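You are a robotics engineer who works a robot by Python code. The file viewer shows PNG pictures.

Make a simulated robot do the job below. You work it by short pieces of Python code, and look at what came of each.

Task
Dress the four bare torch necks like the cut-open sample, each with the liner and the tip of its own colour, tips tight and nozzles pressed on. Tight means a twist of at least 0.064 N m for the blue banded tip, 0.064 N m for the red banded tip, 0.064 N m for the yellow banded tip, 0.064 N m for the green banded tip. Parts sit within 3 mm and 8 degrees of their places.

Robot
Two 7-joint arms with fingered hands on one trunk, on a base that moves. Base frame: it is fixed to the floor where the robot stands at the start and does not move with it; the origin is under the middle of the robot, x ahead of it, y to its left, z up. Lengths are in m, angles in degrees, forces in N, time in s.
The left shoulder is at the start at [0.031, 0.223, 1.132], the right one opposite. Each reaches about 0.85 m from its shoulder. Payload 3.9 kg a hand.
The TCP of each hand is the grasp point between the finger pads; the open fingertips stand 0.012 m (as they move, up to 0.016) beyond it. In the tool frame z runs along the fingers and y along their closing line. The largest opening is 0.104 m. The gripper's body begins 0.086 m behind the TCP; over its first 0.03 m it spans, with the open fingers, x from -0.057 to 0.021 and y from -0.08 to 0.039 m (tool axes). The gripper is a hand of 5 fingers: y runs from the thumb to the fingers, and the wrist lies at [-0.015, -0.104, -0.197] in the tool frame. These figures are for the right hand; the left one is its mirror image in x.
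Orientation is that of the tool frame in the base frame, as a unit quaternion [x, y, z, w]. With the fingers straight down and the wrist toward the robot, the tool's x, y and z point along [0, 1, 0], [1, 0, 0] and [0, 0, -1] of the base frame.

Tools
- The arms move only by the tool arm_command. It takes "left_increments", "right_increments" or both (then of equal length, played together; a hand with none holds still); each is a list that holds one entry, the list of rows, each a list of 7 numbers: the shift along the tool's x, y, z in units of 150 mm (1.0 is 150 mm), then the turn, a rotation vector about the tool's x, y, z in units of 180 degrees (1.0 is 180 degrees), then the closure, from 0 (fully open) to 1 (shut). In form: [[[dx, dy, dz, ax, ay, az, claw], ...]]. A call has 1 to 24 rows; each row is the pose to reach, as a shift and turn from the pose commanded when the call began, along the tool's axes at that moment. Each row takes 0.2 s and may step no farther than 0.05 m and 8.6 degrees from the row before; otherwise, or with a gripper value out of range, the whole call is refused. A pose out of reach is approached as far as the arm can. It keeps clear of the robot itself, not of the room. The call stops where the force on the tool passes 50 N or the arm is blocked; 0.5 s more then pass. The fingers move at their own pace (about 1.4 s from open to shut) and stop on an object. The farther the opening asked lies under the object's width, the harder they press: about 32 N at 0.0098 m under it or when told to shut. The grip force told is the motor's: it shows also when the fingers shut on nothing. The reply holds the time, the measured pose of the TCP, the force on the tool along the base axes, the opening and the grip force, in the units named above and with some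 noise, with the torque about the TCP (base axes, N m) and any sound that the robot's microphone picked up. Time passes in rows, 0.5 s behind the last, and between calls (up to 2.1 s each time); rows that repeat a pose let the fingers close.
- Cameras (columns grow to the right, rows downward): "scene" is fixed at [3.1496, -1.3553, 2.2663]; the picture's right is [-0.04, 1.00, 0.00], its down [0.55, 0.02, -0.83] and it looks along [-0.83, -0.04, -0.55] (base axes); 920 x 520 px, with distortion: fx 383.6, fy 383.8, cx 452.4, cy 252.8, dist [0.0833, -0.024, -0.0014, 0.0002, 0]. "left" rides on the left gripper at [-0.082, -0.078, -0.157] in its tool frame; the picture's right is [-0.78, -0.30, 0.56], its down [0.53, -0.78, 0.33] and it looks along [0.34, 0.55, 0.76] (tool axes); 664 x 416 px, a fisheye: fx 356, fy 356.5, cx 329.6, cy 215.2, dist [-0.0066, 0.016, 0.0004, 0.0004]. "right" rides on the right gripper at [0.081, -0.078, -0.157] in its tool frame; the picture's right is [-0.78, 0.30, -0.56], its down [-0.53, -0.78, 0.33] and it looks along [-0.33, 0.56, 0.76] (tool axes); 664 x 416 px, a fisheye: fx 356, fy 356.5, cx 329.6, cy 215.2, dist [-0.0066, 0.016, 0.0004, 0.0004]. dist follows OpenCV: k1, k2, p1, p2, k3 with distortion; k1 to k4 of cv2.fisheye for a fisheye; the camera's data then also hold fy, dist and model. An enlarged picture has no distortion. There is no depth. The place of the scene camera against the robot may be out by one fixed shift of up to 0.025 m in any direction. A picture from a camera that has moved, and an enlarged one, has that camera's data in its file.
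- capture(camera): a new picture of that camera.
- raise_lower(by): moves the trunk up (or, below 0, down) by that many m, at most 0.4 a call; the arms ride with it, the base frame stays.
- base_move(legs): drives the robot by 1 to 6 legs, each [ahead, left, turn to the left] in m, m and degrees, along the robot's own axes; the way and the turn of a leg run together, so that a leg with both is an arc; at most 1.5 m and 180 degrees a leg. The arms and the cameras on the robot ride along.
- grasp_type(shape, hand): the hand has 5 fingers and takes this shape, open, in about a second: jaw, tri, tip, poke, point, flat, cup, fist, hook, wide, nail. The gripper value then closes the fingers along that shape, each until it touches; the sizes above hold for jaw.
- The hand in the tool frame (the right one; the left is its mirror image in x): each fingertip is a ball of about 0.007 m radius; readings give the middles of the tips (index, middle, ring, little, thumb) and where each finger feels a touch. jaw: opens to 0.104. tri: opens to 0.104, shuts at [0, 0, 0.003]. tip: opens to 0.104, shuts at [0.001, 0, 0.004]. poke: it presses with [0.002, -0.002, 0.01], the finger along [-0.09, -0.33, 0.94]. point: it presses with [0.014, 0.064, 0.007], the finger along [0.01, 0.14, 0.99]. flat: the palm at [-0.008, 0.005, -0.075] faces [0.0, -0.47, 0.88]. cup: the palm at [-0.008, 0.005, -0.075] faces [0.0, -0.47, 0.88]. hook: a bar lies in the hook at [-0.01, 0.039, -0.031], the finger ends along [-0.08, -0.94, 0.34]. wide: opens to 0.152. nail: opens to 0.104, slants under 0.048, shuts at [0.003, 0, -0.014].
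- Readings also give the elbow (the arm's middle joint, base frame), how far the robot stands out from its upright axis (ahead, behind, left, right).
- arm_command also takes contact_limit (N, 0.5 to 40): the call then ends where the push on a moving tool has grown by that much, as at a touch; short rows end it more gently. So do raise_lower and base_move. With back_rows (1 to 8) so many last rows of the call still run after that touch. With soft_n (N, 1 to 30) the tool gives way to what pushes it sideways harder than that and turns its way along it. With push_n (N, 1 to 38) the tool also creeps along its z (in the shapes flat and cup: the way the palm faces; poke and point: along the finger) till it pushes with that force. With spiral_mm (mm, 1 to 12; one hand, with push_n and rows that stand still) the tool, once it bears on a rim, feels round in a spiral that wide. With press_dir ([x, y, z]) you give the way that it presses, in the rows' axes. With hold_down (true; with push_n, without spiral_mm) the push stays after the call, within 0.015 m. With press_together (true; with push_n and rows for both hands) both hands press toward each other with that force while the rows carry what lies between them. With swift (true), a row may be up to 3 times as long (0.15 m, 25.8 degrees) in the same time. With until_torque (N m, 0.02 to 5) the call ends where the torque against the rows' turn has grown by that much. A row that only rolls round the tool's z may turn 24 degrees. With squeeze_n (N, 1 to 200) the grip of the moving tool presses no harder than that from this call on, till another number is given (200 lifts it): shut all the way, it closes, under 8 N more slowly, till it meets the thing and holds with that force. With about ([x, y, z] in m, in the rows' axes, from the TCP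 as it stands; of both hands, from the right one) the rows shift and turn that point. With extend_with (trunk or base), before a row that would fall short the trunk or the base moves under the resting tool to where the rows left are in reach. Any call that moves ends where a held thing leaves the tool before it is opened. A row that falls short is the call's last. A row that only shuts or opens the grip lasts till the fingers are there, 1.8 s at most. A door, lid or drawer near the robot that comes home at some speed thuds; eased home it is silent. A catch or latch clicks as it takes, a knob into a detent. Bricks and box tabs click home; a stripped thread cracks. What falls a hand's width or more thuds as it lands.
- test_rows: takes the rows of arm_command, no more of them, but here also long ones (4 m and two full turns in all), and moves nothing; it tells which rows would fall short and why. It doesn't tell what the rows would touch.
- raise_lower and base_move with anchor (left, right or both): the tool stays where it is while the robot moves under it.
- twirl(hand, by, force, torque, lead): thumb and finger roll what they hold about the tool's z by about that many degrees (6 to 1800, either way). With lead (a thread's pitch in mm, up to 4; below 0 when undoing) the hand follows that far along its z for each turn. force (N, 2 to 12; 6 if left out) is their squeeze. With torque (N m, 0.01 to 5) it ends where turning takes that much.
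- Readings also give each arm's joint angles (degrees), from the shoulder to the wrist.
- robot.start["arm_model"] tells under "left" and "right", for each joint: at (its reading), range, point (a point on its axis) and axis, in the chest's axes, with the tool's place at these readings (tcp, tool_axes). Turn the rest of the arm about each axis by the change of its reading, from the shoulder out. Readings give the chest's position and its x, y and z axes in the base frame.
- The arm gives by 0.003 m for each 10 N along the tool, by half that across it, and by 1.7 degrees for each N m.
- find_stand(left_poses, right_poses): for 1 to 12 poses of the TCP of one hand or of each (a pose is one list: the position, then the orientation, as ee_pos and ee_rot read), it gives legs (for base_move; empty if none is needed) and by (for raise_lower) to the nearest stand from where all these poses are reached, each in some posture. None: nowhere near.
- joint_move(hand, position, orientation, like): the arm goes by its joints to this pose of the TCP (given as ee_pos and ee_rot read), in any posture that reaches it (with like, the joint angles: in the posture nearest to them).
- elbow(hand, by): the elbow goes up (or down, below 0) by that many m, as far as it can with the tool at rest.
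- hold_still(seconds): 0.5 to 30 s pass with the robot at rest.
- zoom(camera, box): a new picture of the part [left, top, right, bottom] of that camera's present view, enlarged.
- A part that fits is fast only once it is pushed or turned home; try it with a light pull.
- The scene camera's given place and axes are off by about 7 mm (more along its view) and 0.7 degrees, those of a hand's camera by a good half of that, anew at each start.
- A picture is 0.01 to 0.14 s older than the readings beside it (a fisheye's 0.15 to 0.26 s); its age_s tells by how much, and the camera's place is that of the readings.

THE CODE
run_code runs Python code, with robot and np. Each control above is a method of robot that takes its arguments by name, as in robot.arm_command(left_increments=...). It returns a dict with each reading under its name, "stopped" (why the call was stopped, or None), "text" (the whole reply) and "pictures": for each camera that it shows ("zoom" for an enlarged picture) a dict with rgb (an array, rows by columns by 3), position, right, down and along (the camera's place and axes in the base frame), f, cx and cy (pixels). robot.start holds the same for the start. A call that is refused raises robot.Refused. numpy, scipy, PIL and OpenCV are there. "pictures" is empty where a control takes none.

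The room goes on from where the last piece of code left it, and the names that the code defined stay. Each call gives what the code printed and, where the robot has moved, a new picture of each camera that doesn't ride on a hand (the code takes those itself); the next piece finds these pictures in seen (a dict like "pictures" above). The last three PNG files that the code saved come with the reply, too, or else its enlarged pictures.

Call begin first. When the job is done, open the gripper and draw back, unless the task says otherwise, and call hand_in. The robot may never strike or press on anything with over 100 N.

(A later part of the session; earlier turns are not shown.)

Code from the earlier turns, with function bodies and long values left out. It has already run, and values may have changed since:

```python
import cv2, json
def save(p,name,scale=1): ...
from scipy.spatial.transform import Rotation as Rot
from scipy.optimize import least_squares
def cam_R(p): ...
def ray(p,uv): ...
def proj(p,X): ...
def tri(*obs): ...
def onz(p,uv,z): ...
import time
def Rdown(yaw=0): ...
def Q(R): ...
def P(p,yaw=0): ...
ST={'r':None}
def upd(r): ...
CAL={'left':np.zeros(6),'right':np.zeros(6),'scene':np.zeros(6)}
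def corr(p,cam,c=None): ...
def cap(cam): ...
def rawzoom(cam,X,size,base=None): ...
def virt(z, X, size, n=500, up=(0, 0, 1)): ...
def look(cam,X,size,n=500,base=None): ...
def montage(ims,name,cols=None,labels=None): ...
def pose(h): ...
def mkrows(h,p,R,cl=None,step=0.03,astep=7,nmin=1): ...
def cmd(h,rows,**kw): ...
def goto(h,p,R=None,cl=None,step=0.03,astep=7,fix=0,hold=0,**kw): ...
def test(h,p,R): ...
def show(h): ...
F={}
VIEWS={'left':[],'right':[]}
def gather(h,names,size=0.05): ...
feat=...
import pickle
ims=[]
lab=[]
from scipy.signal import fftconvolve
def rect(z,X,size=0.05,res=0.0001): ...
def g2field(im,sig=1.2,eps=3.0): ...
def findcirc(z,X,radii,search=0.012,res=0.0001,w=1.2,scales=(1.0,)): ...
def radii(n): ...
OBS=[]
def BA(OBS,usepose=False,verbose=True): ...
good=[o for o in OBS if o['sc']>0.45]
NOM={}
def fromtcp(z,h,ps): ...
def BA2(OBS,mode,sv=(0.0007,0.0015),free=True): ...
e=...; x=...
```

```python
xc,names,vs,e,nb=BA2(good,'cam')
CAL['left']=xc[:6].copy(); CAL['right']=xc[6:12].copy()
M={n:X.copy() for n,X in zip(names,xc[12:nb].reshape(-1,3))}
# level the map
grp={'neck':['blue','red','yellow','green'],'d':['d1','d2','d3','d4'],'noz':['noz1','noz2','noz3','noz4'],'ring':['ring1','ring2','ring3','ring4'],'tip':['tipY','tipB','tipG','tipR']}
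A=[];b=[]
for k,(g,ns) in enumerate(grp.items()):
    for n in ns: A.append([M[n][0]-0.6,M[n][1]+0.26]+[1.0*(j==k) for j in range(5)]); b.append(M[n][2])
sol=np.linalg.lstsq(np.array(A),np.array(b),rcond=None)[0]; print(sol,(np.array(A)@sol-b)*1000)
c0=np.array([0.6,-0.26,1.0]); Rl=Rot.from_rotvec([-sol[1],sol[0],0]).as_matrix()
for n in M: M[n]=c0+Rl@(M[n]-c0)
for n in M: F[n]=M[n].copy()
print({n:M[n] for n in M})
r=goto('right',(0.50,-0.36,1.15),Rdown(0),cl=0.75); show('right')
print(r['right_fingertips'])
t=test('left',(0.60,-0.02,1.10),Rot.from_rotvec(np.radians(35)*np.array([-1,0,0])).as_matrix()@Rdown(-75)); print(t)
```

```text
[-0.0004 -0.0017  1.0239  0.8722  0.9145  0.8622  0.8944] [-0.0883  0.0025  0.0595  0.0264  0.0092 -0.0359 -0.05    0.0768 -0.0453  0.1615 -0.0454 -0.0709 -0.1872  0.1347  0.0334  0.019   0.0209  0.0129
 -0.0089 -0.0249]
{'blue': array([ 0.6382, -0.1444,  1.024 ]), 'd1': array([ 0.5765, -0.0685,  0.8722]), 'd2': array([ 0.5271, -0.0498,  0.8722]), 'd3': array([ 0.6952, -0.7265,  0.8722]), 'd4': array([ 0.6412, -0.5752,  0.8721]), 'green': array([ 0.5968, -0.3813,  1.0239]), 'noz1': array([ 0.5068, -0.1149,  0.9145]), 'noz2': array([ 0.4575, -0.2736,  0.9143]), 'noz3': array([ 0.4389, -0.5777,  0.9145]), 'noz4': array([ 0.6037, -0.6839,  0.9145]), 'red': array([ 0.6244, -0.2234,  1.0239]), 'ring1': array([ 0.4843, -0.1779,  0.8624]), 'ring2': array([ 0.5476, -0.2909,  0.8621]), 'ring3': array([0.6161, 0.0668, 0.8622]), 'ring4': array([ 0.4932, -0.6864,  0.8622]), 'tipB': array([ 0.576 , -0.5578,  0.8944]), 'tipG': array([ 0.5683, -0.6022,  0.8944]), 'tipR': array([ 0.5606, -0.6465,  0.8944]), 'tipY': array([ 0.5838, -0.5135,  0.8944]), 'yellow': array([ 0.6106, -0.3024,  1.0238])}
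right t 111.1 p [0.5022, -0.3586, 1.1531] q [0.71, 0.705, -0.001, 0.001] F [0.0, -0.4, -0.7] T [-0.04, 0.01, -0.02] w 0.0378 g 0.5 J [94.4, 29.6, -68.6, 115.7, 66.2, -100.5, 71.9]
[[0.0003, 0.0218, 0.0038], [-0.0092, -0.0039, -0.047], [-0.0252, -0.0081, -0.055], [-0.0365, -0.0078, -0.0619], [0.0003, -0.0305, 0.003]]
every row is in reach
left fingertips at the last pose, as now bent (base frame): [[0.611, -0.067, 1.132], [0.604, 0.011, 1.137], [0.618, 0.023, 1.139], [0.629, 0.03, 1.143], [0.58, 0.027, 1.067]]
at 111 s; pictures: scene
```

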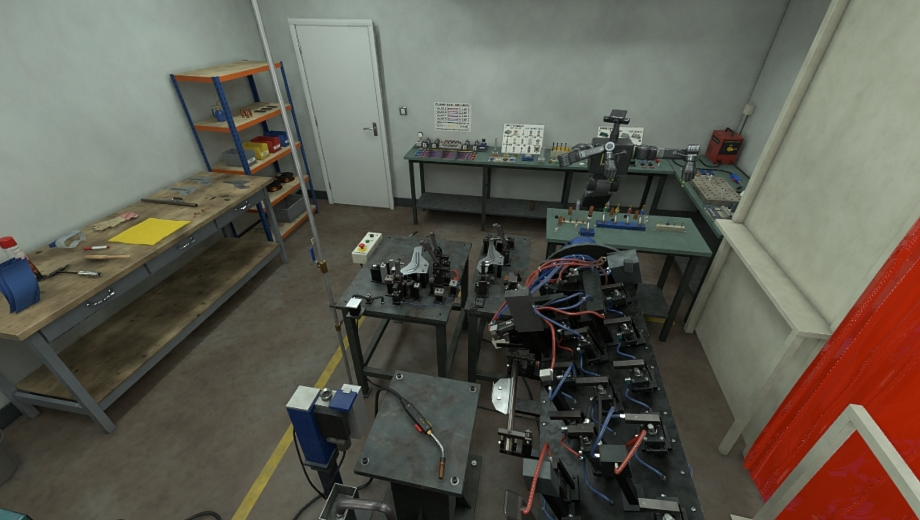

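```python
def Rx(a): return Rot.from_euler('x',a,degrees=True).as_matrix()
def Ry(a): return Rot.from_euler('y',a,degrees=True).as_matrix()
def Rz(a): return Rot.from_euler('z',a,degrees=True).as_matrix()
def Rtool(yaw,pitch=0,roll=0): return Rz(yaw)@Ry(-pitch)@Rx(roll)@Rdown(0)   # pitch>0: fingers lean forward
OBL=(np.array([0.66,0.03,1.07]),Rtool(-75,35))
print(test('left',*OBL))
r=goto('left',*OBL,hold=2); show('left'); show('right'); print(r['right_fingertips'])
b=cap('left'); save(b,'left.png',1.5); print(b['position'],b['along'])
pr,Rr=pose('right')
v=look('left',pr+[0,0,0.04],0.22,660,b); save(v,'z1.png')
v=look('right',pr,0.09,500); save(v,'z2.png')
```

```text
every row is in reach
left fingertips at the last pose, as now bent (base frame): [[0.668, -0.017, 1.104], [0.657, 0.061, 1.109], [0.67, 0.073, 1.113], [0.681, 0.08, 1.118], [0.644, 0.077, 1.036]]
left t 116.8 p [0.6561, 0.0278, 1.0728] q [0.945, 0.125, 0.041, 0.299] F [0.12, -0.17, 0.17] T [-0.02, 0.0, -0.04] w 0.0979 g 0.0 J [68.3, 63.0, -62.1, 63.7, 147.7, -71.1, -81.2]
right t 116.8 p [0.5025, -0.359, 1.1534] q [0.709, 0.705, -0.001, -0.001] F [0.22, 0.2, 0.13] T [-0.02, -0.02, 0.01] w 0.027 g 0.0 J [94.2, 29.7, -68.7, 115.8, 66.1, -100.3, 71.8]
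[[0.0, 0.0194, 0.0043], [-0.009, -0.0028, -0.0472], [-0.0252, -0.0076, -0.055], [-0.0366, -0.0079, -0.0612], [0.0, -0.0206, 0.0023]]
[0.5373 0.1573 1.158 ] [ 0.5547 -0.7743 -0.3046]
Traceback (most recent call last):
  File "code15", line 11, in <module>
    v=look('left',pr+[0,0,0.04],0.22,660,b); save(v,'z1.png')
                                             ~~~~^^^^^^^^^^^^
  File "code1", line 7, in save
    im=Image.fromarray(p['rgb'])
                       ~^^^^^^^
TypeError: 'NoneType' object is not subscriptable
at 117 s; pictures: scene, left.png
```

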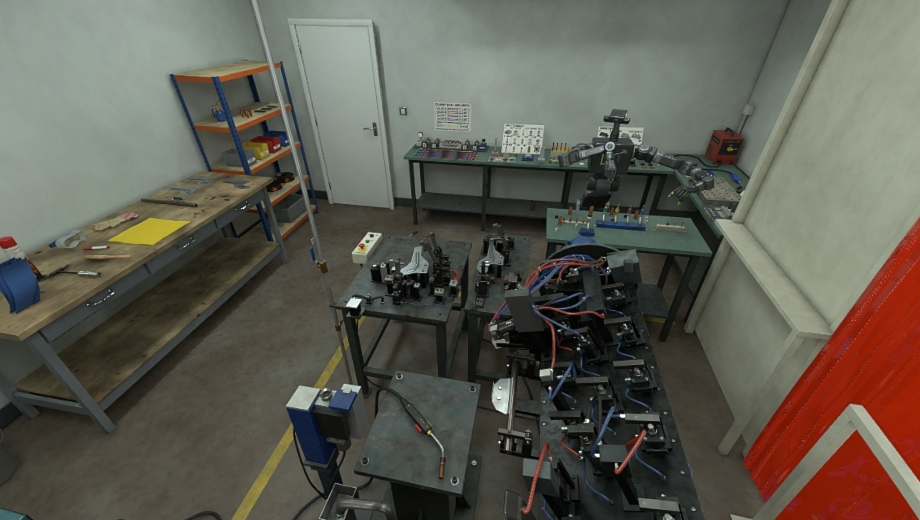

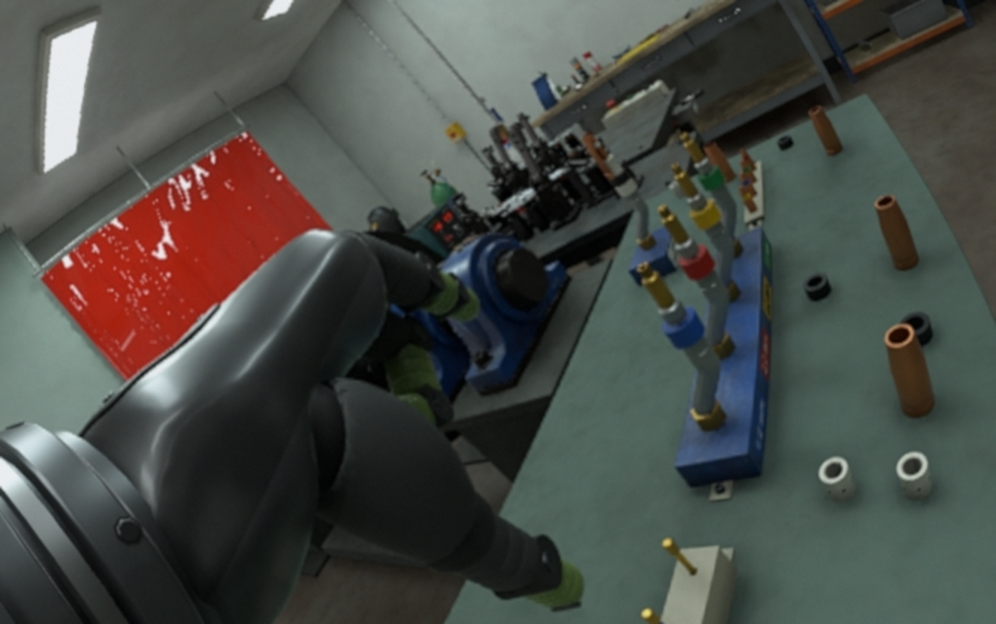

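```python
r=goto('right',(0.61,-0.26,1.09),Rdown(10),cl=0.75,hold=2); show('right'); print(r['right_fingertips'])
b=cap('left')
pr,Rr=pose('right')
v=look('left',pr+[0,0,0.03],0.2,660,b); v2=look('right',pr,0.09,660); montage([v,v2],'z1.png')
F['sample']=np.array([0.7136,-0.5203,1.058])
VN=look('left',M['blue']-[0,0,0.025],0.08,660,b); VS=look('left',F['sample']-[0,0,0.045],0.12,660,b); montage([VN,VS],'z2.png')
```

```text
right t 121.1 p [0.6071, -0.2614, 1.0876] q [0.641, 0.767, 0.001, 0.0] F [0.14, 0.34, 0.35] T [-0.01, 0.02, -0.01] w 0.027 g 0.0 J [88.6, 12.2, -75.8, 88.9, 56.4, -83.1, 56.4]
[[0.0, 0.0194, 0.0043], [-0.009, -0.0028, -0.0472], [-0.0252, -0.0076, -0.055], [-0.0366, -0.0079, -0.0612], [0.0, -0.0206, 0.0023]]
at 123 s; pictures: scene, z1.png, z2.png
```

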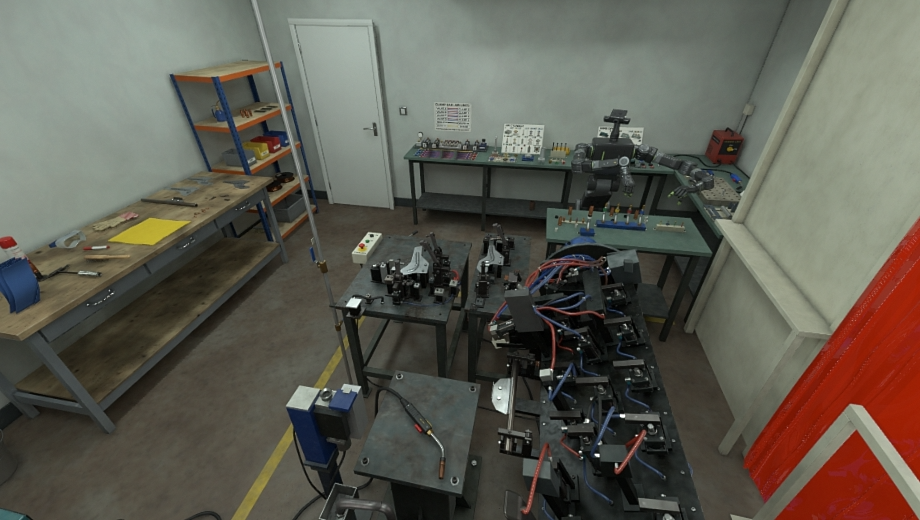

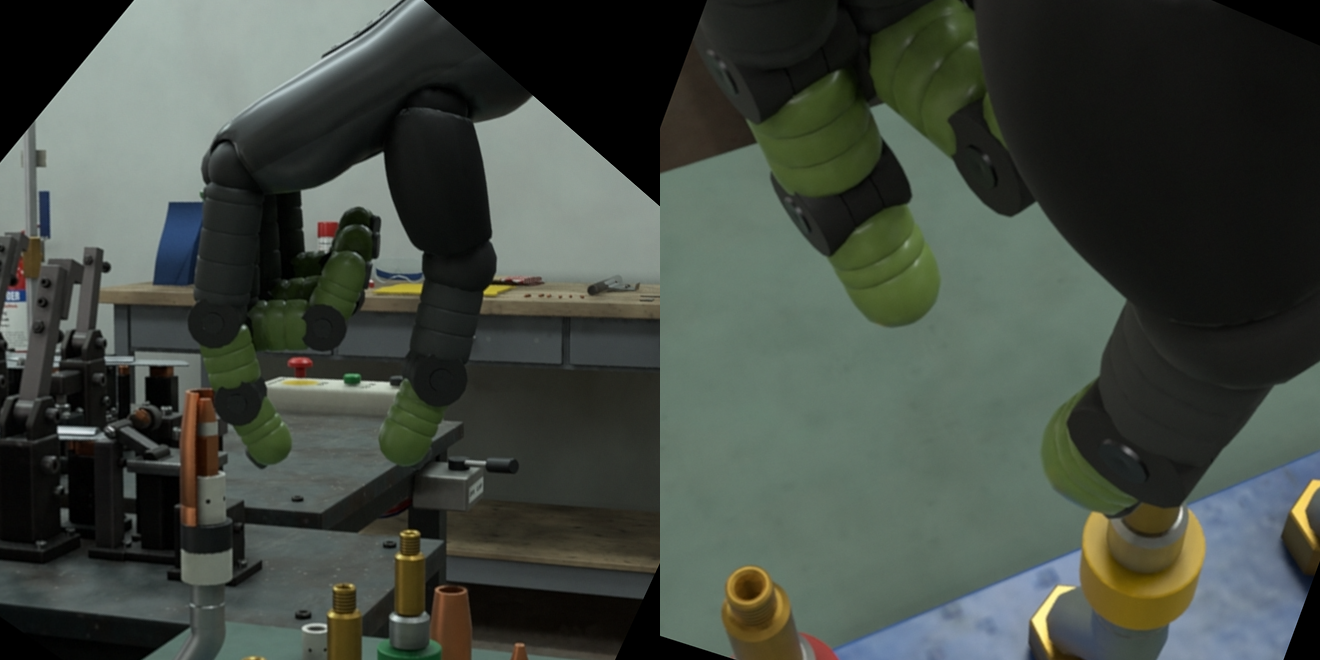

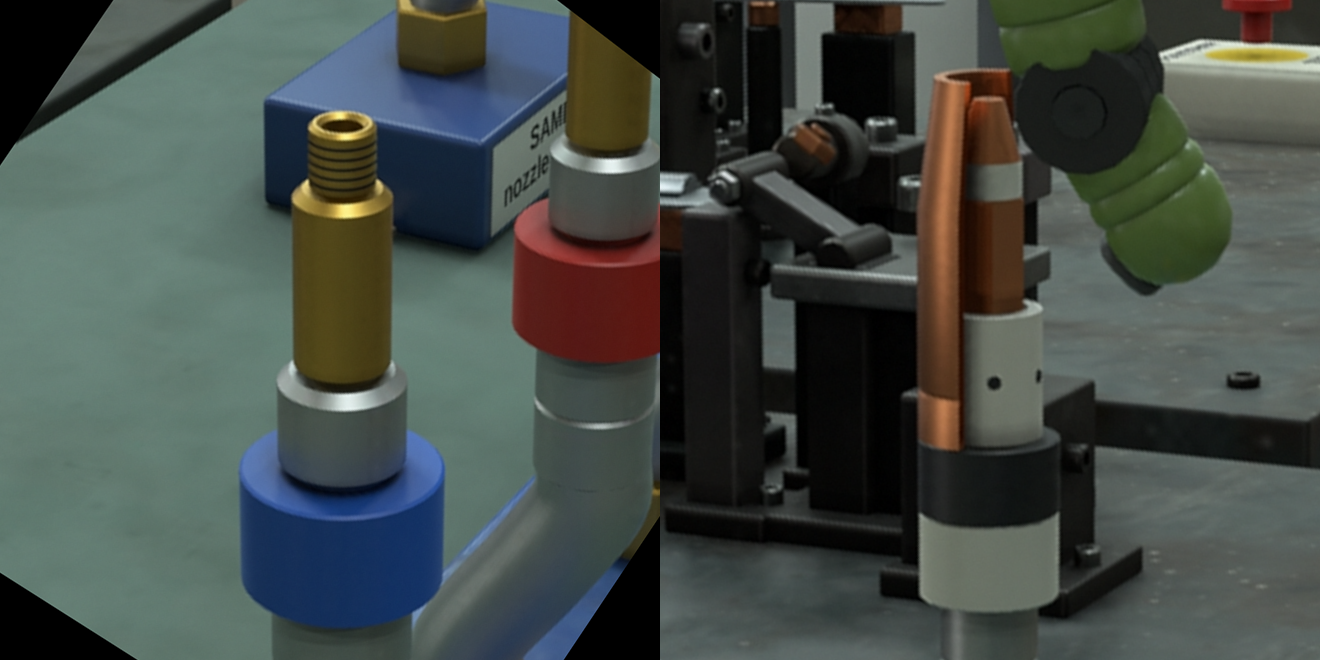

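```python
from scipy.ndimage import map_coordinates
mm=0.001
def model(prof,segs,circs): return dict(prof=np.array(prof,float)*mm,segs=np.array(segs,float).reshape(-1,4)*mm,circs=[(z*mm,r*mm,m) for z,r,m in circs])
MOD={}
MOD['neck']=model([(0,3.9),(-9,4),(-9.01,4.2),(-10.8,6),(-32,6),(-34,8),(-46,8),(-46.01,12.6),(-60,12.6),(-60.01,8.5),(-70,8.5)],
   [(-1,4,-8,4),(-11.5,6,-31,6),(-35,8,-45,8),(-47,12.6,-59,12.6)],[(0,3.85,'back'),(0,2.55,'full'),(-46,12.5,'full'),(-60,12.6,'front')])
MOD['ring']=model([(0,12.6),(-14,12.6)],[(-0.5,12.6,-13.5,12.6)],[(0,12.5,'full'),(0,8.4,'full'),(-14,12.6,'front')])
MOD['d']=model([(0,9.6),(-24,9.6)],[(-0.5,9.6,-23.5,9.6)],[(0,9.55,'full'),(-24,9.6,'front')])
MOD['noz']=model([(0,9.6),(-25,12.6),(-66,12.6)],[(-1,9.7,-20,12),(-30,12.6,-65,12.6)],[(0,9.55,'full'),(0,7.55,'full'),(-66,12.6,'front')])
MOD['lin']=model([(0,3.1),(-10,3.1),(-10.01,1.9),(-60,1.9)],[(-1,3.1,-9.5,3.1),(-11,1.9,-28,1.9)],[(0,2.9,'back'),(-10,3.1,'front')])
MOD['tip']=model([(0,2.6),(-12,5.3),(-38.5,5.3)],[(-0.5,2.7,-11.5,5.2),(-12.5,5.3,-18,5.3)],[(0,2.6,'full')])
def axis(t): 
    a=np.array([t[0],t[1],1.]); return a/np.linalg.norm(a)
def edgepts(m,o,a,c,ds=0.0007):
    # returns points and tangents
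    Ps=[];Ts=[]; d0=o-c; dp=d0-a*(d0@a); D=np.linalg.norm(dp); e1=dp/D; e2=np.cross(a,e1)
    for z0,r0,z1,r1 in m['segs']:
        n=max(2,int(abs(z1-z0)/ds)); z=np.linspace(z0,z1,n); r=np.linspace(r0,r1,n); s=(r1-r0)/(z1-z0)
        cs=np.clip((s*(d0@a+z)-r)/D,-1,1); sn=np.sqrt(1-cs**2)
        for sg in (1,-1):
            u=cs[:,None]*e1+sg*sn[:,None]*e2; Ps.append(o+z[:,None]*a+r[:,None]*u); Ts.append(a+s*u)
    for z,r,md in m['circs']:
        n=max(16,int(2*np.pi*r/ds)); th=np.linspace(0,2*np.pi,n,endpoint=False)
        if md=='front': th=th[np.cos(th)<-0.1]
        if md=='back': th=th[np.cos(th)>0.05]
        u=np.cos(th)[:,None]*e1+np.sin(th)[:,None]*e2; Ps.append(o+z*a+r*u); Ts.append(np.cross(a,u))
    return np.vstack(Ps),np.vstack(Ts)
def hidden(Pn,c,m,o,a,marg=-0.00015):
    zs=np.arange(m['prof'][0,0]-0.0002,m['prof'][-1,0],-0.0005); Rr=np.interp(-zs,-m['prof'][:,0],m['prof'][:,1])
    q=Pn-o; cq=c-o; zq=q@a; zc=cq@a; t=(zs[None]-zq[:,None])/(zc-zq[:,None]+1e-12)
    qp=q-zq[:,None]*a; cp=cq-zc*a; rad=np.linalg.norm(qp[:,None]+t[...,None]*(cp-qp)[:,None],axis=2)
    return ((t>0.001)&(t<1)&(rad<Rr[None]+marg)).any(1)
def pj(v,X):
    c=(X-v['position'])@cam_R(v); return np.stack([v['cx']+v['f']*c[...,0]/c[...,2],v['cy']+v['f']*c[...,1]/c[...,2]],-1)
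def moved(v,d):
    q=dict(v); q['position']=v['position']+d[:3]; q['right'],q['down'],q['along']=(Rot.from_rotvec(d[3:6]).as_matrix()@cam_R(v)).T; return q
def prep(v):
    if 'G' not in v:
        v['G']=g2field(v['rgb'],1.3,3.0); ok=cv2.erode((v['rgb'].sum(2)>0).astype(np.uint8),np.ones((9,9),np.uint8)); v['G']=v['G']*ok
        g=cv2.GaussianBlur(v['rgb'].astype(np.float32),(0,0),1.2); v['gx']=cv2.Sobel(g,cv2.CV_32F,1,0)/8*ok[...,None]; v['gy']=cv2.Sobel(g,cv2.CV_32F,0,1)/8*ok[...,None]
def vis(v,m,o,a,occ=()):
    Pn,T=edgepts(m,o,a,v['position']); uv=pj(v,Pn); t=pj(v,Pn+T*1e-4)-uv; t/=np.linalg.norm(t,axis=1)[:,None]+1e-12; nr=np.stack([-t[:,1],t[:,0]],1)
    n=v['rgb'].shape[0]; ok=~hidden(Pn,v['position'],m,o,a)&(uv>5).all(1)&(uv<n-6).all(1)
    for oc in occ:
        if len(oc)==3: ok&=~hidden(Pn,v['position'],*oc,marg=0.0004)
        else:
            cs,r=oc; w=Pn-v['position']; L=np.linalg.norm(w,axis=1); w/=L[:,None]; s=w@(cs-v['position'])
            ok&=~((np.linalg.norm(v['position']+w*s[:,None]-cs,axis=1)<r)&(s<L+0.003))
    return uv,nr,ok
def shift2d(v,m,o,a,rng=0.004,occ=()):
    prep(v); uv,nr,ok=vis(v,m,o,a,occ); k=int(rng*v['f']/np.linalg.norm(o-v['position'])); G=np.pad(cv2.GaussianBlur(v['G'].real,(0,0),1)+1j*cv2.GaussianBlur(v['G'].imag,(0,0),1),k+1)
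    S=np.zeros((2*k+1,2*k+1))
    if ok.sum()<8: return np.zeros(2),0
    for (u,w),nn in zip(np.round(uv[ok]).astype(int),nr[ok]): S+=(G[w+1:w+2*k+2,u+1:u+2*k+2]*np.conj((nn[0]+1j*nn[1])**2)).real
    j,i=np.unravel_index(S.argmax(),S.shape); return np.array([i-k,j-k],float),S.max()/ok.sum()
def match(v,uv,nr,k):
    s=np.arange(-k,k+0.01,0.25); q=uv[:,None]+s[None,:,None]*nr[:,None]
    gn=0;gt=0
    for ch in range(3):
        gx=map_coordinates(v['gx'][...,ch],[q[...,1],q[...,0]],order=1); gy=map_coordinates(v['gy'][...,ch],[q[...,1],q[...,0]],order=1)
        gn=gn+(gx*nr[:,:1]+gy*nr[:,1:])**2; gt=gt+(-gx*nr[:,1:]+gy*nr[:,:1])**2
    sc=np.sqrt(np.maximum(gn-2*gt,0)); pk=np.zeros(sc.shape,bool); pk[:,1:-1]=(sc[:,1:-1]>=sc[:,2:])&(sc[:,1:-1]>=sc[:,:-2])
    val=np.where(pk,sc/(sc+4)*np.exp(-s**2/(2*(k*0.8)**2)),0); j=val.argmax(1); st=sc[np.arange(len(j)),j]*(val.max(1)>0)
    return uv+s[j][:,None]*nr, st/(st+3)*(st>1.5)
def fit(items,objs,cams,ks=(7,4,2.5,2.5),rng=0.004):
    # items: (view, camera key, object name); objs: name -> dict(m,o,t,so,st,occ); cams: key -> dict(d, sd)
    on=[n for n in objs if objs[n].get('so',0)>0]; cn=[c for c in cams if np.max(cams[c]['sd'])>0]
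    x0=np.concatenate([np.r_[objs[n]['o'],objs[n].get('t',(0,0))] for n in on]+[cams[c]['d'] for c in cn]); x=x0.copy()
    sd=np.concatenate([np.r_[np.ones(3)*objs[n]['so']*np.array(objs[n].get('sw',1)),[objs[n].get('st',1e-4)]*2] for n in on]+[cams[c]['sd'] for c in cn])
    def st(x,n):
        if n in on: k=5*on.index(n); return x[k:k+3],axis(x[k+3:k+5])
        return np.array(objs[n]['o']),axis(objs[n].get('t',(0,0)))
    def cv_(x,v,c): return moved(v,x[5*len(on)+6*cn.index(c):][:6] if c in cn else cams[c]['d'])
    def occs(x,n): return [((objs[q]['m'],)+st(x,q)) if isinstance(q,str) else q for q in objs[n].get('occ',())]
    info=[]
    for it,k in enumerate(ks):
        C=[]
        for v,c,n in items:
            prep(v); vv=cv_(x,v,c); o,a=st(x,n); m=objs[n]['m']; uv,nr,ok=vis(vv,m,o,a,occs(x,n))
            if it==0 and objs[n].get('rng',rng)>0:
                sh,sc=shift2d(vv,m,o,a,objs[n].get('rng',rng),occs(x,n)); uv=uv+sh
            tg,w=match(v,uv,nr,k); C.append((tg,nr,w*ok,ok,np.linalg.norm(o-vv['position'])/v['f']))
        def res(x,split=False):
            out=[]
            for (v,c,n),(tg,nr,w,ok,sc) in zip(items,C):
                vv=cv_(x,v,c); o,a=st(x,n); Pn,_=edgepts(objs[n]['m'],o,a,vv['position'])
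                e=((pj(vv,Pn)-tg)*nr).sum(1)*sc; out.append(e if split else e*w/0.0002)
            return out if split else np.concatenate(out+[(x-x0)/sd])
        s=least_squares(res,x,loss='soft_l1' if it==0 else 'cauchy',f_scale=1.0,x_scale=np.minimum(sd,0.002),max_nfev=25); x=s.x
    for n in on: k=5*on.index(n); objs[n]['o']=x[k:k+3].copy(); objs[n]['t']=x[k+3:k+5].copy()
    for c in cn: cams[c]['d']=x[5*len(on)+6*cn.index(c):][:6].copy()
    for (v,c,n),e,(tg,nr,w,ok,sc) in zip(items,res(x,True),C): info.append((c,n,round(float(((abs(e)<0.0002)&(w>0))[ok].mean()),2) if ok.any() else 0))
    return info
def overlay(v,d,obs,col=(255,0,255)):
    im=v['rgb'].copy(); vv=moved(v,d)
    for ob in obs:
        uv,nr,ok=vis(vv,ob['m'],np.array(ob['o']),axis(ob.get('t',(0,0))))
        for u,w in uv[ok]: cv2.circle(im,(int(u*16),int(w*16)),12,col,-1,cv2.LINE_AA,4)
    return im
SD=np.array([0.0008]*3+[0.0015]*3)
cams={'l':dict(d=np.zeros(6),sd=SD)}; objs={'blue':dict(m=MOD['neck'],o=M['blue'])}
t=time.time(); print(fit([(VN,'l','blue')],objs,cams),cams,time.time()-t)
ims=[overlay(VN,cams['l']['d'],[objs['blue']])]
for n,k,s,dz in [('noz1','noz',0.09,0.03),('d1','d',0.05,0.012),('ring2','ring',0.05,0.007)]:
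    v=look('left',M[n]-[0,0,dz],s,660); cams={'l':dict(d=np.zeros(6),sd=SD)}; ob={n:dict(m=MOD[k],o=M[n])}
    print(fit([(v,'l',n)],ob,cams),cams['l']['d']); ims.append(overlay(v,cams['l']['d'],[ob[n]]))
montage(ims,'z1.png',2)
```

```text
[('l', 'blue', 0.77)] {'l': {'d': array([ 0.0022, -0.0023, -0.0026,  0.0017,  0.0004,  0.0002]), 'sd': array([0.0008, 0.0008, 0.0008, 0.0015, 0.0015, 0.0015])}} 0.560187578201294
[('l', 'noz1', 0.97)] [-0.     -0.0081 -0.0032  0.013  -0.0027 -0.    ]
[('l', 'd1', 0.81)] [ 0.0012 -0.     -0.003  -0.0002 -0.0006  0.0003]
[('l', 'ring2', 0.78)] [ 0.0013 -0.0021 -0.0029  0.0007  0.0001  0.0006]
at 126 s; pictures: z1.png
```

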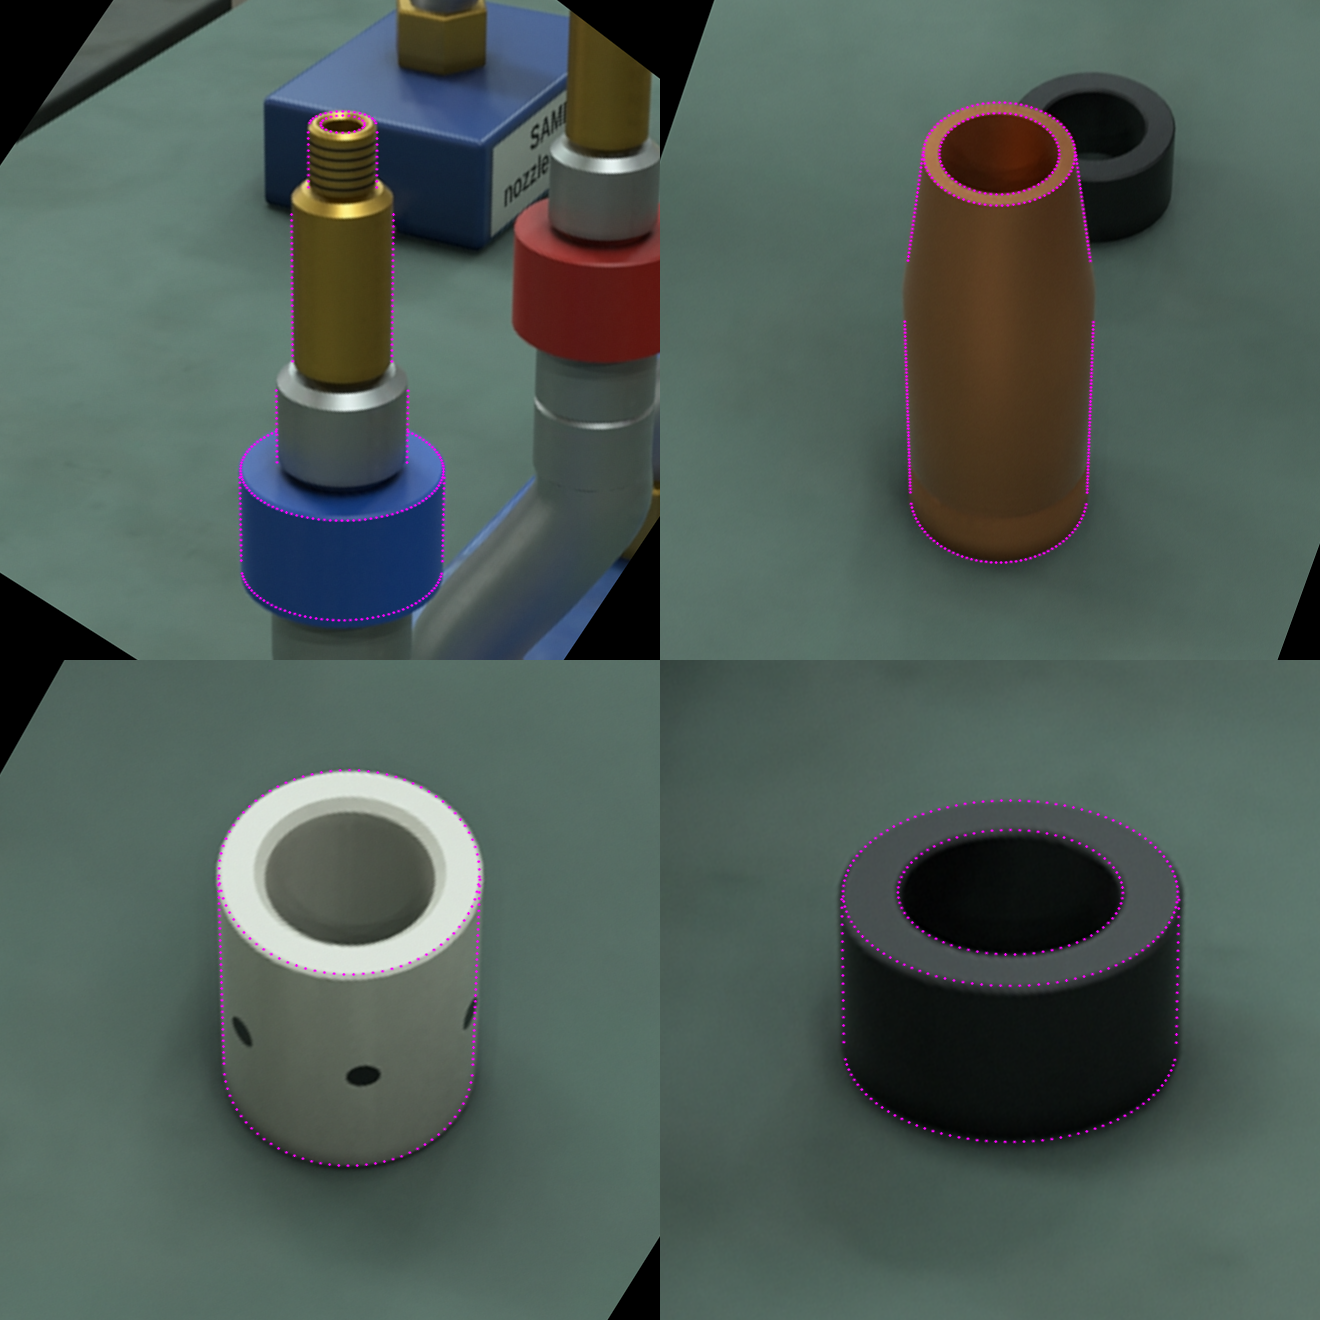

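```python
def addobs(h,V):
    i=len(VIEWS[h])-1
    for n,z in V['z'].items():
        if z is None or radii(n) is None: continue
        zc=corr(z,h); X,sc,s=findcirc(zc,F[n],radii(n),search=0.014,scales=(0.98,1,1.02))
        OBS.append(dict(h=h,i=i,n=n,uv=proj(zc,X),sc=sc,s=s,z=z))
    print(h,i,[(o['n'],round(float(o['sc']),2)) for o in OBS if o['h']==h and o['i']==i])
addobs('left',gather('left',feat)); addobs('right',gather('right',feat))
r=goto('right',(0.56,-0.45,1.14),Rdown(25))
for h,p,R in [('right',(0.56,-0.52,1.10),Rtool(55,35)),('right',(0.50,-0.50,1.10),Rtool(10,35)),('left',(0.60,-0.05,1.10),Rtool(-35,35)),('left',(0.56,-0.06,1.12),Rtool(-30,0,25))]:
    t=test(h,p,R); print(t.split('\n')[0])
    if 'every row' not in t: continue
    r=goto(h,p,R); show(h); addobs(h,gather(h,feat))
good=[o for o in OBS if o['sc']>0.5]
for mode in ['tcp','cam']:
    x,names,vs,e,nb=BA2(good,mode); print(mode,'free',np.percentile(e,[25,50,75,90,100])); print(x[:6],x[6:12])
    print(np.round(x[nb:].reshape(-1,6)[:,:3].std(0)*1000,2))
    for n,X in zip(names,x[12:nb].reshape(-1,3)): print(n,X,end='; ')
    print()
```

```text
left 7 [('blue', 0.53), ('red', 0.36), ('yellow', 0.37), ('green', 0.45), ('noz1', 0.79), ('noz2', 0.87), ('d1', 0.89), ('d2', 0.88), ('ring1', 0.44), ('ring2', 0.67)]
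right 8 [('blue', 0.79), ('red', 0.72), ('yellow', 0.18), ('green', 0.83), ('noz1', 0.91), ('d1', 0.92), ('d2', 0.91), ('ring1', 0.79), ('ring2', 0.75), ('ring3', 0.58)]
every row is in reach
right t 141.5 p [0.5595, -0.5199, 1.0933] q [0.293, 0.908, 0.287, 0.089] F [-0.1, -0.2, 0.6] T [0.01, 0.0, -0.01] w 0.027 g 0.1 J [53.3, 61.4, -44.1, 96.4, 123.6, -47.4, -50.6]
right 9 [('blue', 0.45), ('red', 0.46), ('yellow', 0.58), ('green', 0.7), ('noz1', 0.73), ('noz2', 0.82), ('ring1', 0.59), ('ring2', 0.53)]
every row is in reach
right t 147.1 p [0.4969, -0.5006, 1.1016] q [0.612, 0.731, 0.23, 0.194] F [0.4, 0.0, 0.0] T [0.02, -0.02, 0.01] w 0.027 g 0.0 J [47.3, 71.5, -46.9, 140.0, 24.8, -52.7, 61.0]
right 10 [('blue', 0.47), ('red', 0.57), ('yellow', 0.67), ('green', 0.72), ('d3', 0.86), ('d4', 0.89), ('ring2', 0.55), ('tipY', 0.82), ('tipB', 0.81)]
every row is in reach
left t 153.4 p [0.6, -0.0459, 1.0976] q [0.847, 0.439, 0.136, 0.266] F [0.5, -0.5, 0.0] T [0.01, 0.0, 0.0] w 0.0979 g 0.1 J [70.7, 82.8, -72.3, 121.8, 56.1, -20.6, 32.6]
left 8 [('blue', 0.77), ('red', 0.62), ('yellow', 0.6), ('green', 0.56), ('ring2', 0.72)]
every row is in reach
left t 157.9 p [0.5584, -0.0601, 1.122] q [0.844, 0.489, 0.191, -0.11] F [-0.3, 0.0, -0.7] T [-0.03, 0.0, 0.04] w 0.0979 g 0.1 J [90.7, 57.7, -73.7, 125.7, 57.4, -90.4, 32.9]
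left 9 [('blue', 0.78), ('red', 0.79), ('noz1', 0.84), ('d1', 0.89), ('d2', 0.9), ('ring1', 0.75), ('ring2', 0.77), ('ring3', 0.53)]
tcp free [0.0236 0.0365 0.0575 0.0896 0.5176]
[-0.0005 -0.0036  0.0036 -0.0013  0.0016 -0.0036] [-0.0002  0.0018 -0.0024  0.0055 -0.0007 -0.0043]
[0.55 0.65 0.59]
blue [ 0.6383 -0.1445  1.0249]; d1 [ 0.5769 -0.0693  0.8737]; d2 [ 0.5278 -0.0507  0.8737]; d3 [ 0.6956 -0.7248  0.8741]; d4 [ 0.6416 -0.5738  0.874 ]; green [ 0.5972 -0.3802  1.0251]; noz1 [ 0.5077 -0.1154  0.9159]; noz2 [ 0.4586 -0.2732  0.916 ]; noz3 [ 0.4399 -0.5762  0.9161]; noz4 [ 0.6044 -0.6823  0.9162]; red [ 0.6246 -0.223   1.025 ]; ring1 [ 0.4853 -0.1781  0.8642]; ring2 [ 0.5482 -0.2906  0.864 ]; ring3 [0.6164 0.0653 0.8634]; ring4 [ 0.4942 -0.685   0.8641]; tipB [ 0.5767 -0.5565  0.8961]; tipG [ 0.569  -0.6007  0.8962]; tipR [ 0.5613 -0.6449  0.8962]; tipY [ 0.5844 -0.5122  0.8961]; yellow [ 0.6109 -0.3016  1.025 ]; 
cam free [0.0246 0.0405 0.0628 0.0838 0.214 ]
[-0.0009 -0.003   0.0015 -0.0022  0.0012 -0.0034] [ 0.0012  0.003  -0.0039  0.0058 -0.0016 -0.0042]
[0.52 0.59 0.38]
blue [ 0.6377 -0.1442  1.0253]; d1 [ 0.5759 -0.0684  0.8734]; d2 [ 0.5265 -0.0497  0.8734]; d3 [ 0.6951 -0.7272  0.8735]; d4 [ 0.6409 -0.5756  0.8733]; green [ 0.5964 -0.3811  1.0252]; noz1 [ 0.5063 -0.1149  0.9158]; noz2 [ 0.457  -0.2735  0.9157]; noz3 [ 0.4383 -0.578   0.9159]; noz4 [ 0.6034 -0.6844  0.9159]; red [ 0.6239 -0.2232  1.0253]; ring1 [ 0.4838 -0.1778  0.8637]; ring2 [ 0.5471 -0.2909  0.8633]; ring3 [0.6155 0.0669 0.8633]; ring4 [ 0.4927 -0.6871  0.8635]; tipB [ 0.5757 -0.5582  0.8956]; tipG [ 0.5679 -0.6026  0.8957]; tipR [ 0.5602 -0.647   0.8957]; tipY [ 0.5834 -0.5137  0.8956]; yellow [ 0.6102 -0.3022  1.0252];
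at 161 s; pictures: scene, 389_zoom.png, 390_zoom.png, 391_zoom.png
```

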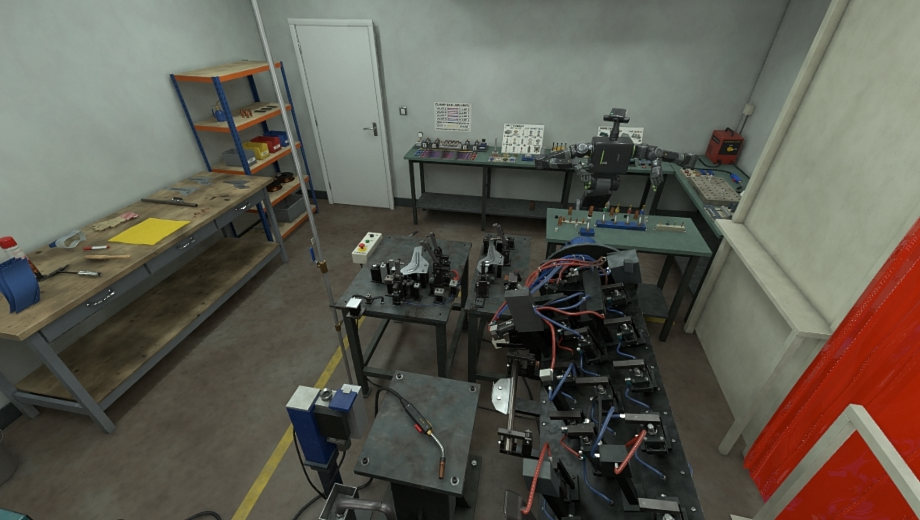

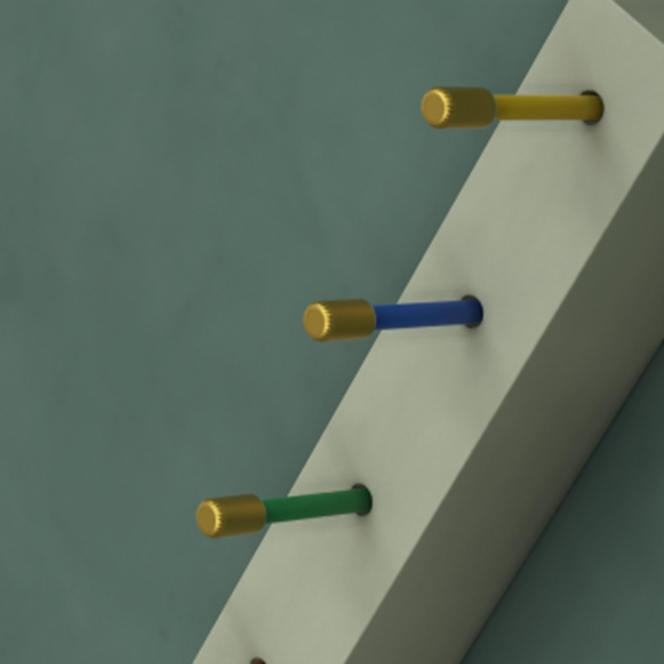

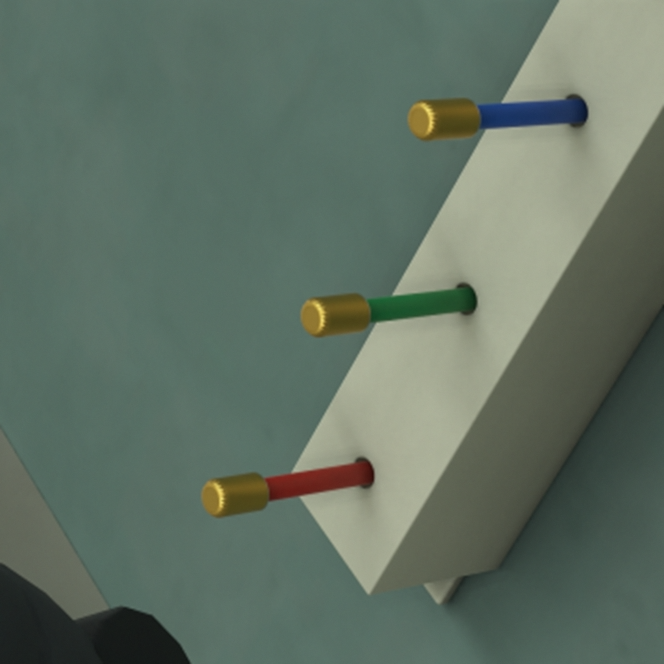

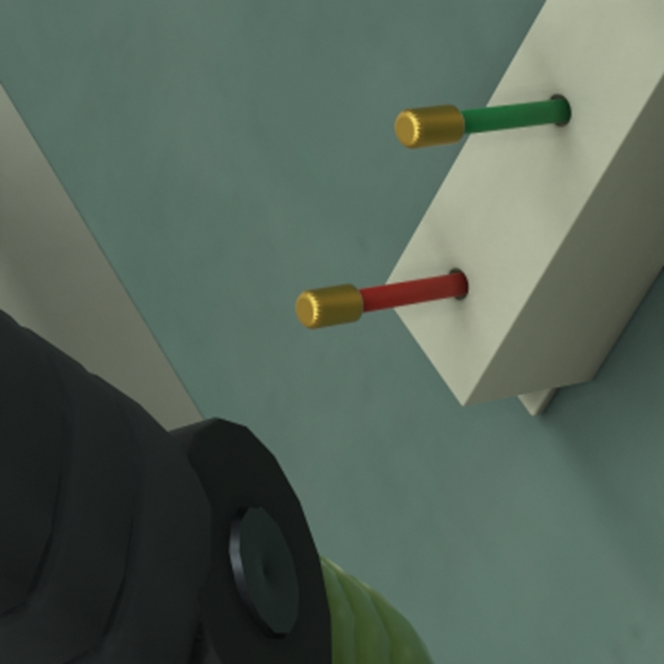

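```python
xt,names,vs,e,nb=BA2(good,'tcp'); xc=BA2(good,'cam')[0]
M={n:X.copy() for n,X in zip(names,((xc[12:nb]+xt[12:nb])/2).reshape(-1,3))}
for g,ns in grp.items(): print(g,[round(M[n][2],4) for n in ns])
CAL['left']=xc[:6].copy(); CAL['right']=xc[6:12].copy()
for n in M: F[n]=M[n].copy()
# per-view true camera pose against the fixed map
def viewfix(h,i):
    O=[o for o in good if o['h']==h and o['i']==i]
    def res(d):
        out=[]
        for o in O:
            z=moved(corr(o['z'],h),d); out+=list((pj(z,M[o['n']])-o['uv'])/z['f']*np.linalg.norm(M[o['n']]-z['position'])/0.0001)
        return np.r_[out,d/SD]
    return least_squares(res,np.zeros(6),loss='soft_l1',x_scale=0.001).x
TC={}
for h in VIEWS:
    Ts=[]
    for i,V in enumerate(VIEWS[h]):
        V['d']=viewfix(h,i); b=moved(corr(V['base'],h),V['d']); p,R=V['pose']; Ts.append((R.T@(b['position']-p),R.T@cam_R(b)))
    TC[h]=(np.mean([t[0] for t in Ts],0),Rot.from_matrix([t[1] for t in Ts]).mean().as_matrix()); print(h,TC[h][0],np.std([t[0] for t in Ts],0),np.mean([V['d'] for V in VIEWS[h]],0))
MOD['lin']=model([(0,3.0),(-12,3.0),(-12.01,1.8),(-60,1.8)],[(-1.5,3.0,-11,3.0),(-13,1.8,-30,1.8)],[(-0.6,2.9,'back'),(-12,3.0,'front')])
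ims=[]
for n in ['linY','linB','linG','linR']:
    items=[];cams={}
    for i in [1,2,3,9]:
        V=VIEWS['left'][i]
        if V['z'].get(n) is not None and not (n=='linR' and i==1):
            items.append((virt(corr(V['z'][n],'left'),F[n]-[0,0,0.008],0.045,330),i,n)); cams[i]=dict(d=V['d'],sd=np.zeros(6))
    ob={n:dict(m=MOD['lin'],o=F[n].copy(),so=0.01,st=0.05,rng=0.009)}
    print(fit(items,ob,cams),ob[n]['o'],ob[n]['t']); M[n]=ob[n]['o'].copy()
    if n in('linY','linG'): ims+=[overlay(v,cams[i]['d'],[ob[n]]) for v,i,_ in items]
montage(ims,'z1.png',4)
```

```text
neck [np.float64(1.0251), np.float64(1.0251), np.float64(1.0251), np.float64(1.0251)]
d [np.float64(0.8735), np.float64(0.8736), np.float64(0.8738), np.float64(0.8737)]
noz [np.float64(0.9158), np.float64(0.9158), np.float64(0.916), np.float64(0.9161)]
ring [np.float64(0.864), np.float64(0.8636), np.float64(0.8634), np.float64(0.8638)]
tip [np.float64(0.8958), np.float64(0.8958), np.float64(0.8959), np.float64(0.896)]
left [-0.0805 -0.0745 -0.1575] [0.001  0.0009 0.0007] [ 0.0006 -0.0004 -0.001  -0.0005 -0.0003  0.0001]
right [ 0.0801 -0.0825 -0.1585] [0.0007 0.0006 0.0007] [ 0.0007  0.0008 -0.0006 -0.0004 -0.0001 -0.    ]
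[(1, 'linY', 0.55), (2, 'linY', 0.53), (3, 'linY', 0.65), (9, 'linY', 0.59)] [ 0.6711 -0.0154  0.9231] [0.0264 0.0039]
[(1, 'linB', 0.49), (2, 'linB', 0.67), (3, 'linB', 0.65), (9, 'linB', 0.55)] [0.6786 0.0291 0.9233] [0.023  0.0103]
[(1, 'linG', 0.56), (2, 'linG', 0.6), (3, 'linG', 0.62), (9, 'linG', 0.54)] [0.686  0.0735 0.9233] [0.014  0.0187]
[(2, 'linR', 0.56), (3, 'linR', 0.58), (9, 'linR', 0.48)] [0.6937 0.1179 0.9231] [0.0054 0.0209]
at 161 s; pictures: z1.png
```

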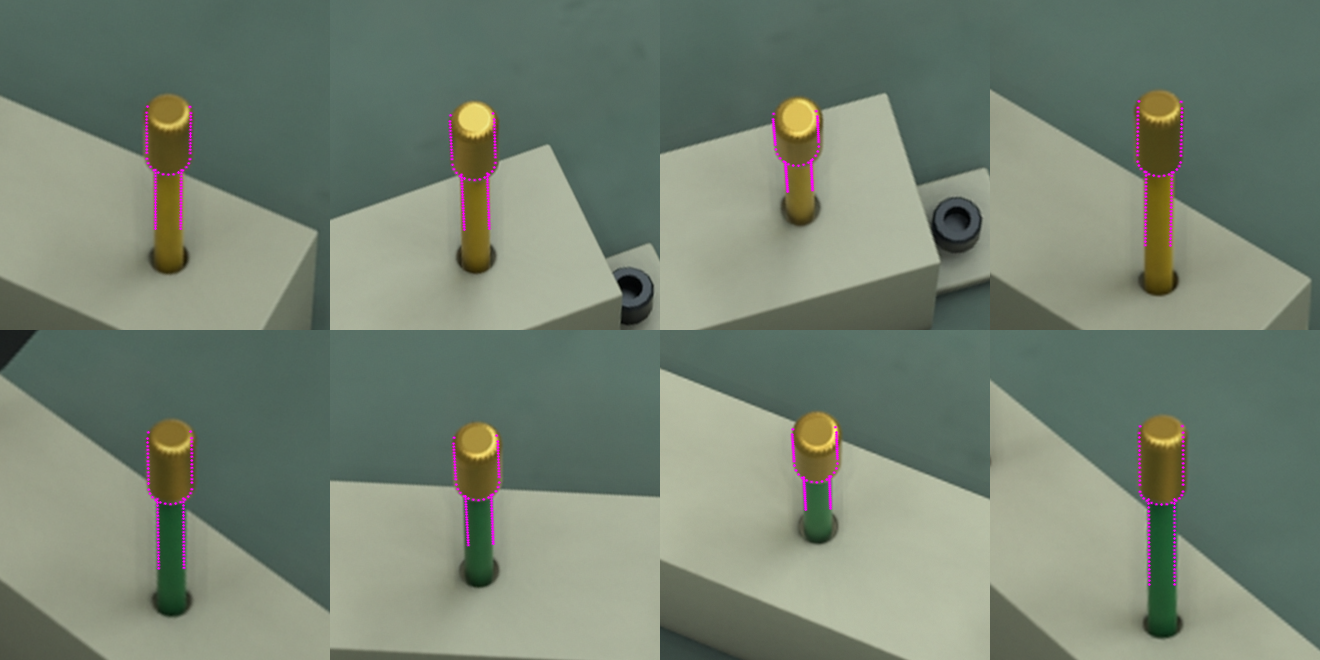

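```python
def linmod(rh,rr,hl,L=72,full=False): return model([(0,rh-0.9),(-0.9,rh),(-hl,rh),(-hl-.01,rr),(-L,rr)],[(-1.5,rh,-hl+1,rh),(-hl-1,rr,-(L-2 if full else 30),rr)],[(-0.9,rh,'back'),(-hl,rh,'front')]+([(-L,rr,'front')] if full else []))
def linitems(n):
    items=[];cams={}
    for i in [1,2,3,9]:
        V=VIEWS['left'][i]
        if V['z'].get(n) is not None and not (n=='linR' and i==1):
            items.append((virt(corr(V['z'][n],'left'),M[n]-[0,0,0.012],0.04,330),i,n)); cams[i]=dict(d=V['d'],sd=np.zeros(6))
    return items,cams
items,cams=linitems('linG')
for rh,rr,hl in [(3.2,2.0,12),(3.2,2.0,11),(3.25,2.0,10),(3.1,2.0,12),(3.3,2.1,12),(3.2,2.0,13)]:
    ob={'linG':dict(m=linmod(rh,rr,hl),o=M['linG'].copy(),so=0.01,st=0.05,rng=0.002)}
    print(rh,rr,hl,[i[2] for i in fit(items,ob,cams)],ob['linG']['o'],ob['linG']['t'])
MOD['lin']=linmod(3.2,2.0,12)
for n in ['linY','linB','linG','linR']:
    items,cams=linitems(n); ob={n:dict(m=MOD['lin'],o=M[n].copy(),so=0.01,st=0.05,rng=0.002)}
    print([i[2] for i in fit(items,ob,cams)],ob[n]['o'],ob[n]['t']); M[n]=ob[n]['o'].copy(); F[n]=M[n].copy()
ims=[overlay(v,cams[i]['d'],[ob[n]]) for v,i,_ in items]
montage(ims,'z1.png')
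def toolview(h,X=(0,0,0),size=0.07,n=500):
    # own camera's picture expressed in the tool frame
    b=cap(h); p,R=pose(h); z=rawzoom(h,p+R@np.array(X),size,b)
    q=dict(z); q['position']=TC[h][0]; q['right'],q['down'],q['along']=TC[h][1].T
    return virt(q,X,size,n,up=(0,0,-1))
r=cmd('left',[[0,0,0,0,0,0,0.75]]*8)
ims=[]
for h in ['left','right']:
    v=toolview(h,n=600); im=v['rgb'].copy(); ft=np.array(ST['r'][h+'_fingertips']); print(h,ft[[0,4]],ST['r'][h+'_width'])
    for k in (0,4):
        uv=pj(v,ft[k]); rad=0.007*v['f']/np.linalg.norm(ft[k]-v['position']); cv2.circle(im,(int(uv[0]),int(uv[1])),int(rad),(255,0,255),1,cv2.LINE_AA)
    ims.append(im)
montage(ims,'z2.png')
```

```text
3.2 2.0 12 [0.9, 0.8, 0.9, 0.84] [0.6858 0.073  0.9234] [-0.0123 -0.0067]
3.2 2.0 11 [0.87, 0.88, 0.86, 0.91] [0.6859 0.0731 0.9227] [-0.0023 -0.0015]
3.25 2.0 10 [0.78, 0.91, 0.85, 0.85] [0.6862 0.0732 0.9216] [0.0078 0.0029]
3.1 2.0 12 [0.82, 0.79, 0.85, 0.83] [0.6858 0.0732 0.9233] [-0.011   0.0002]
3.3 2.1 12 [0.8, 0.78, 0.79, 0.81] [0.6859 0.0731 0.9231] [-0.009  -0.0055]
3.2 2.0 13 [0.81, 0.72, 0.8, 0.85] [0.6859 0.0731 0.9231] [-0.0067 -0.0045]
[0.83, 0.74, 0.73, 0.83] [ 0.6706 -0.0155  0.923 ] [ 0.0009 -0.0023]
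[0.84, 0.72, 0.88, 0.86] [0.6782 0.0287 0.9234] [-0.0075 -0.0042]
[0.9, 0.8, 0.9, 0.84] [0.6858 0.073  0.9234] [-0.0123 -0.0067]
[0.93, 0.8, 0.82] [0.6936 0.1175 0.9231] [-0.0108 -0.0011]
left [[-0.0008  0.0198  0.0041]
 [ 0.001  -0.0216  0.0035]] 0.0239
right [[ 0.      0.0194  0.0043]
 [ 0.     -0.0206  0.0023]] 0.027
at 166 s; pictures: scene, z1.png, z2.png
```

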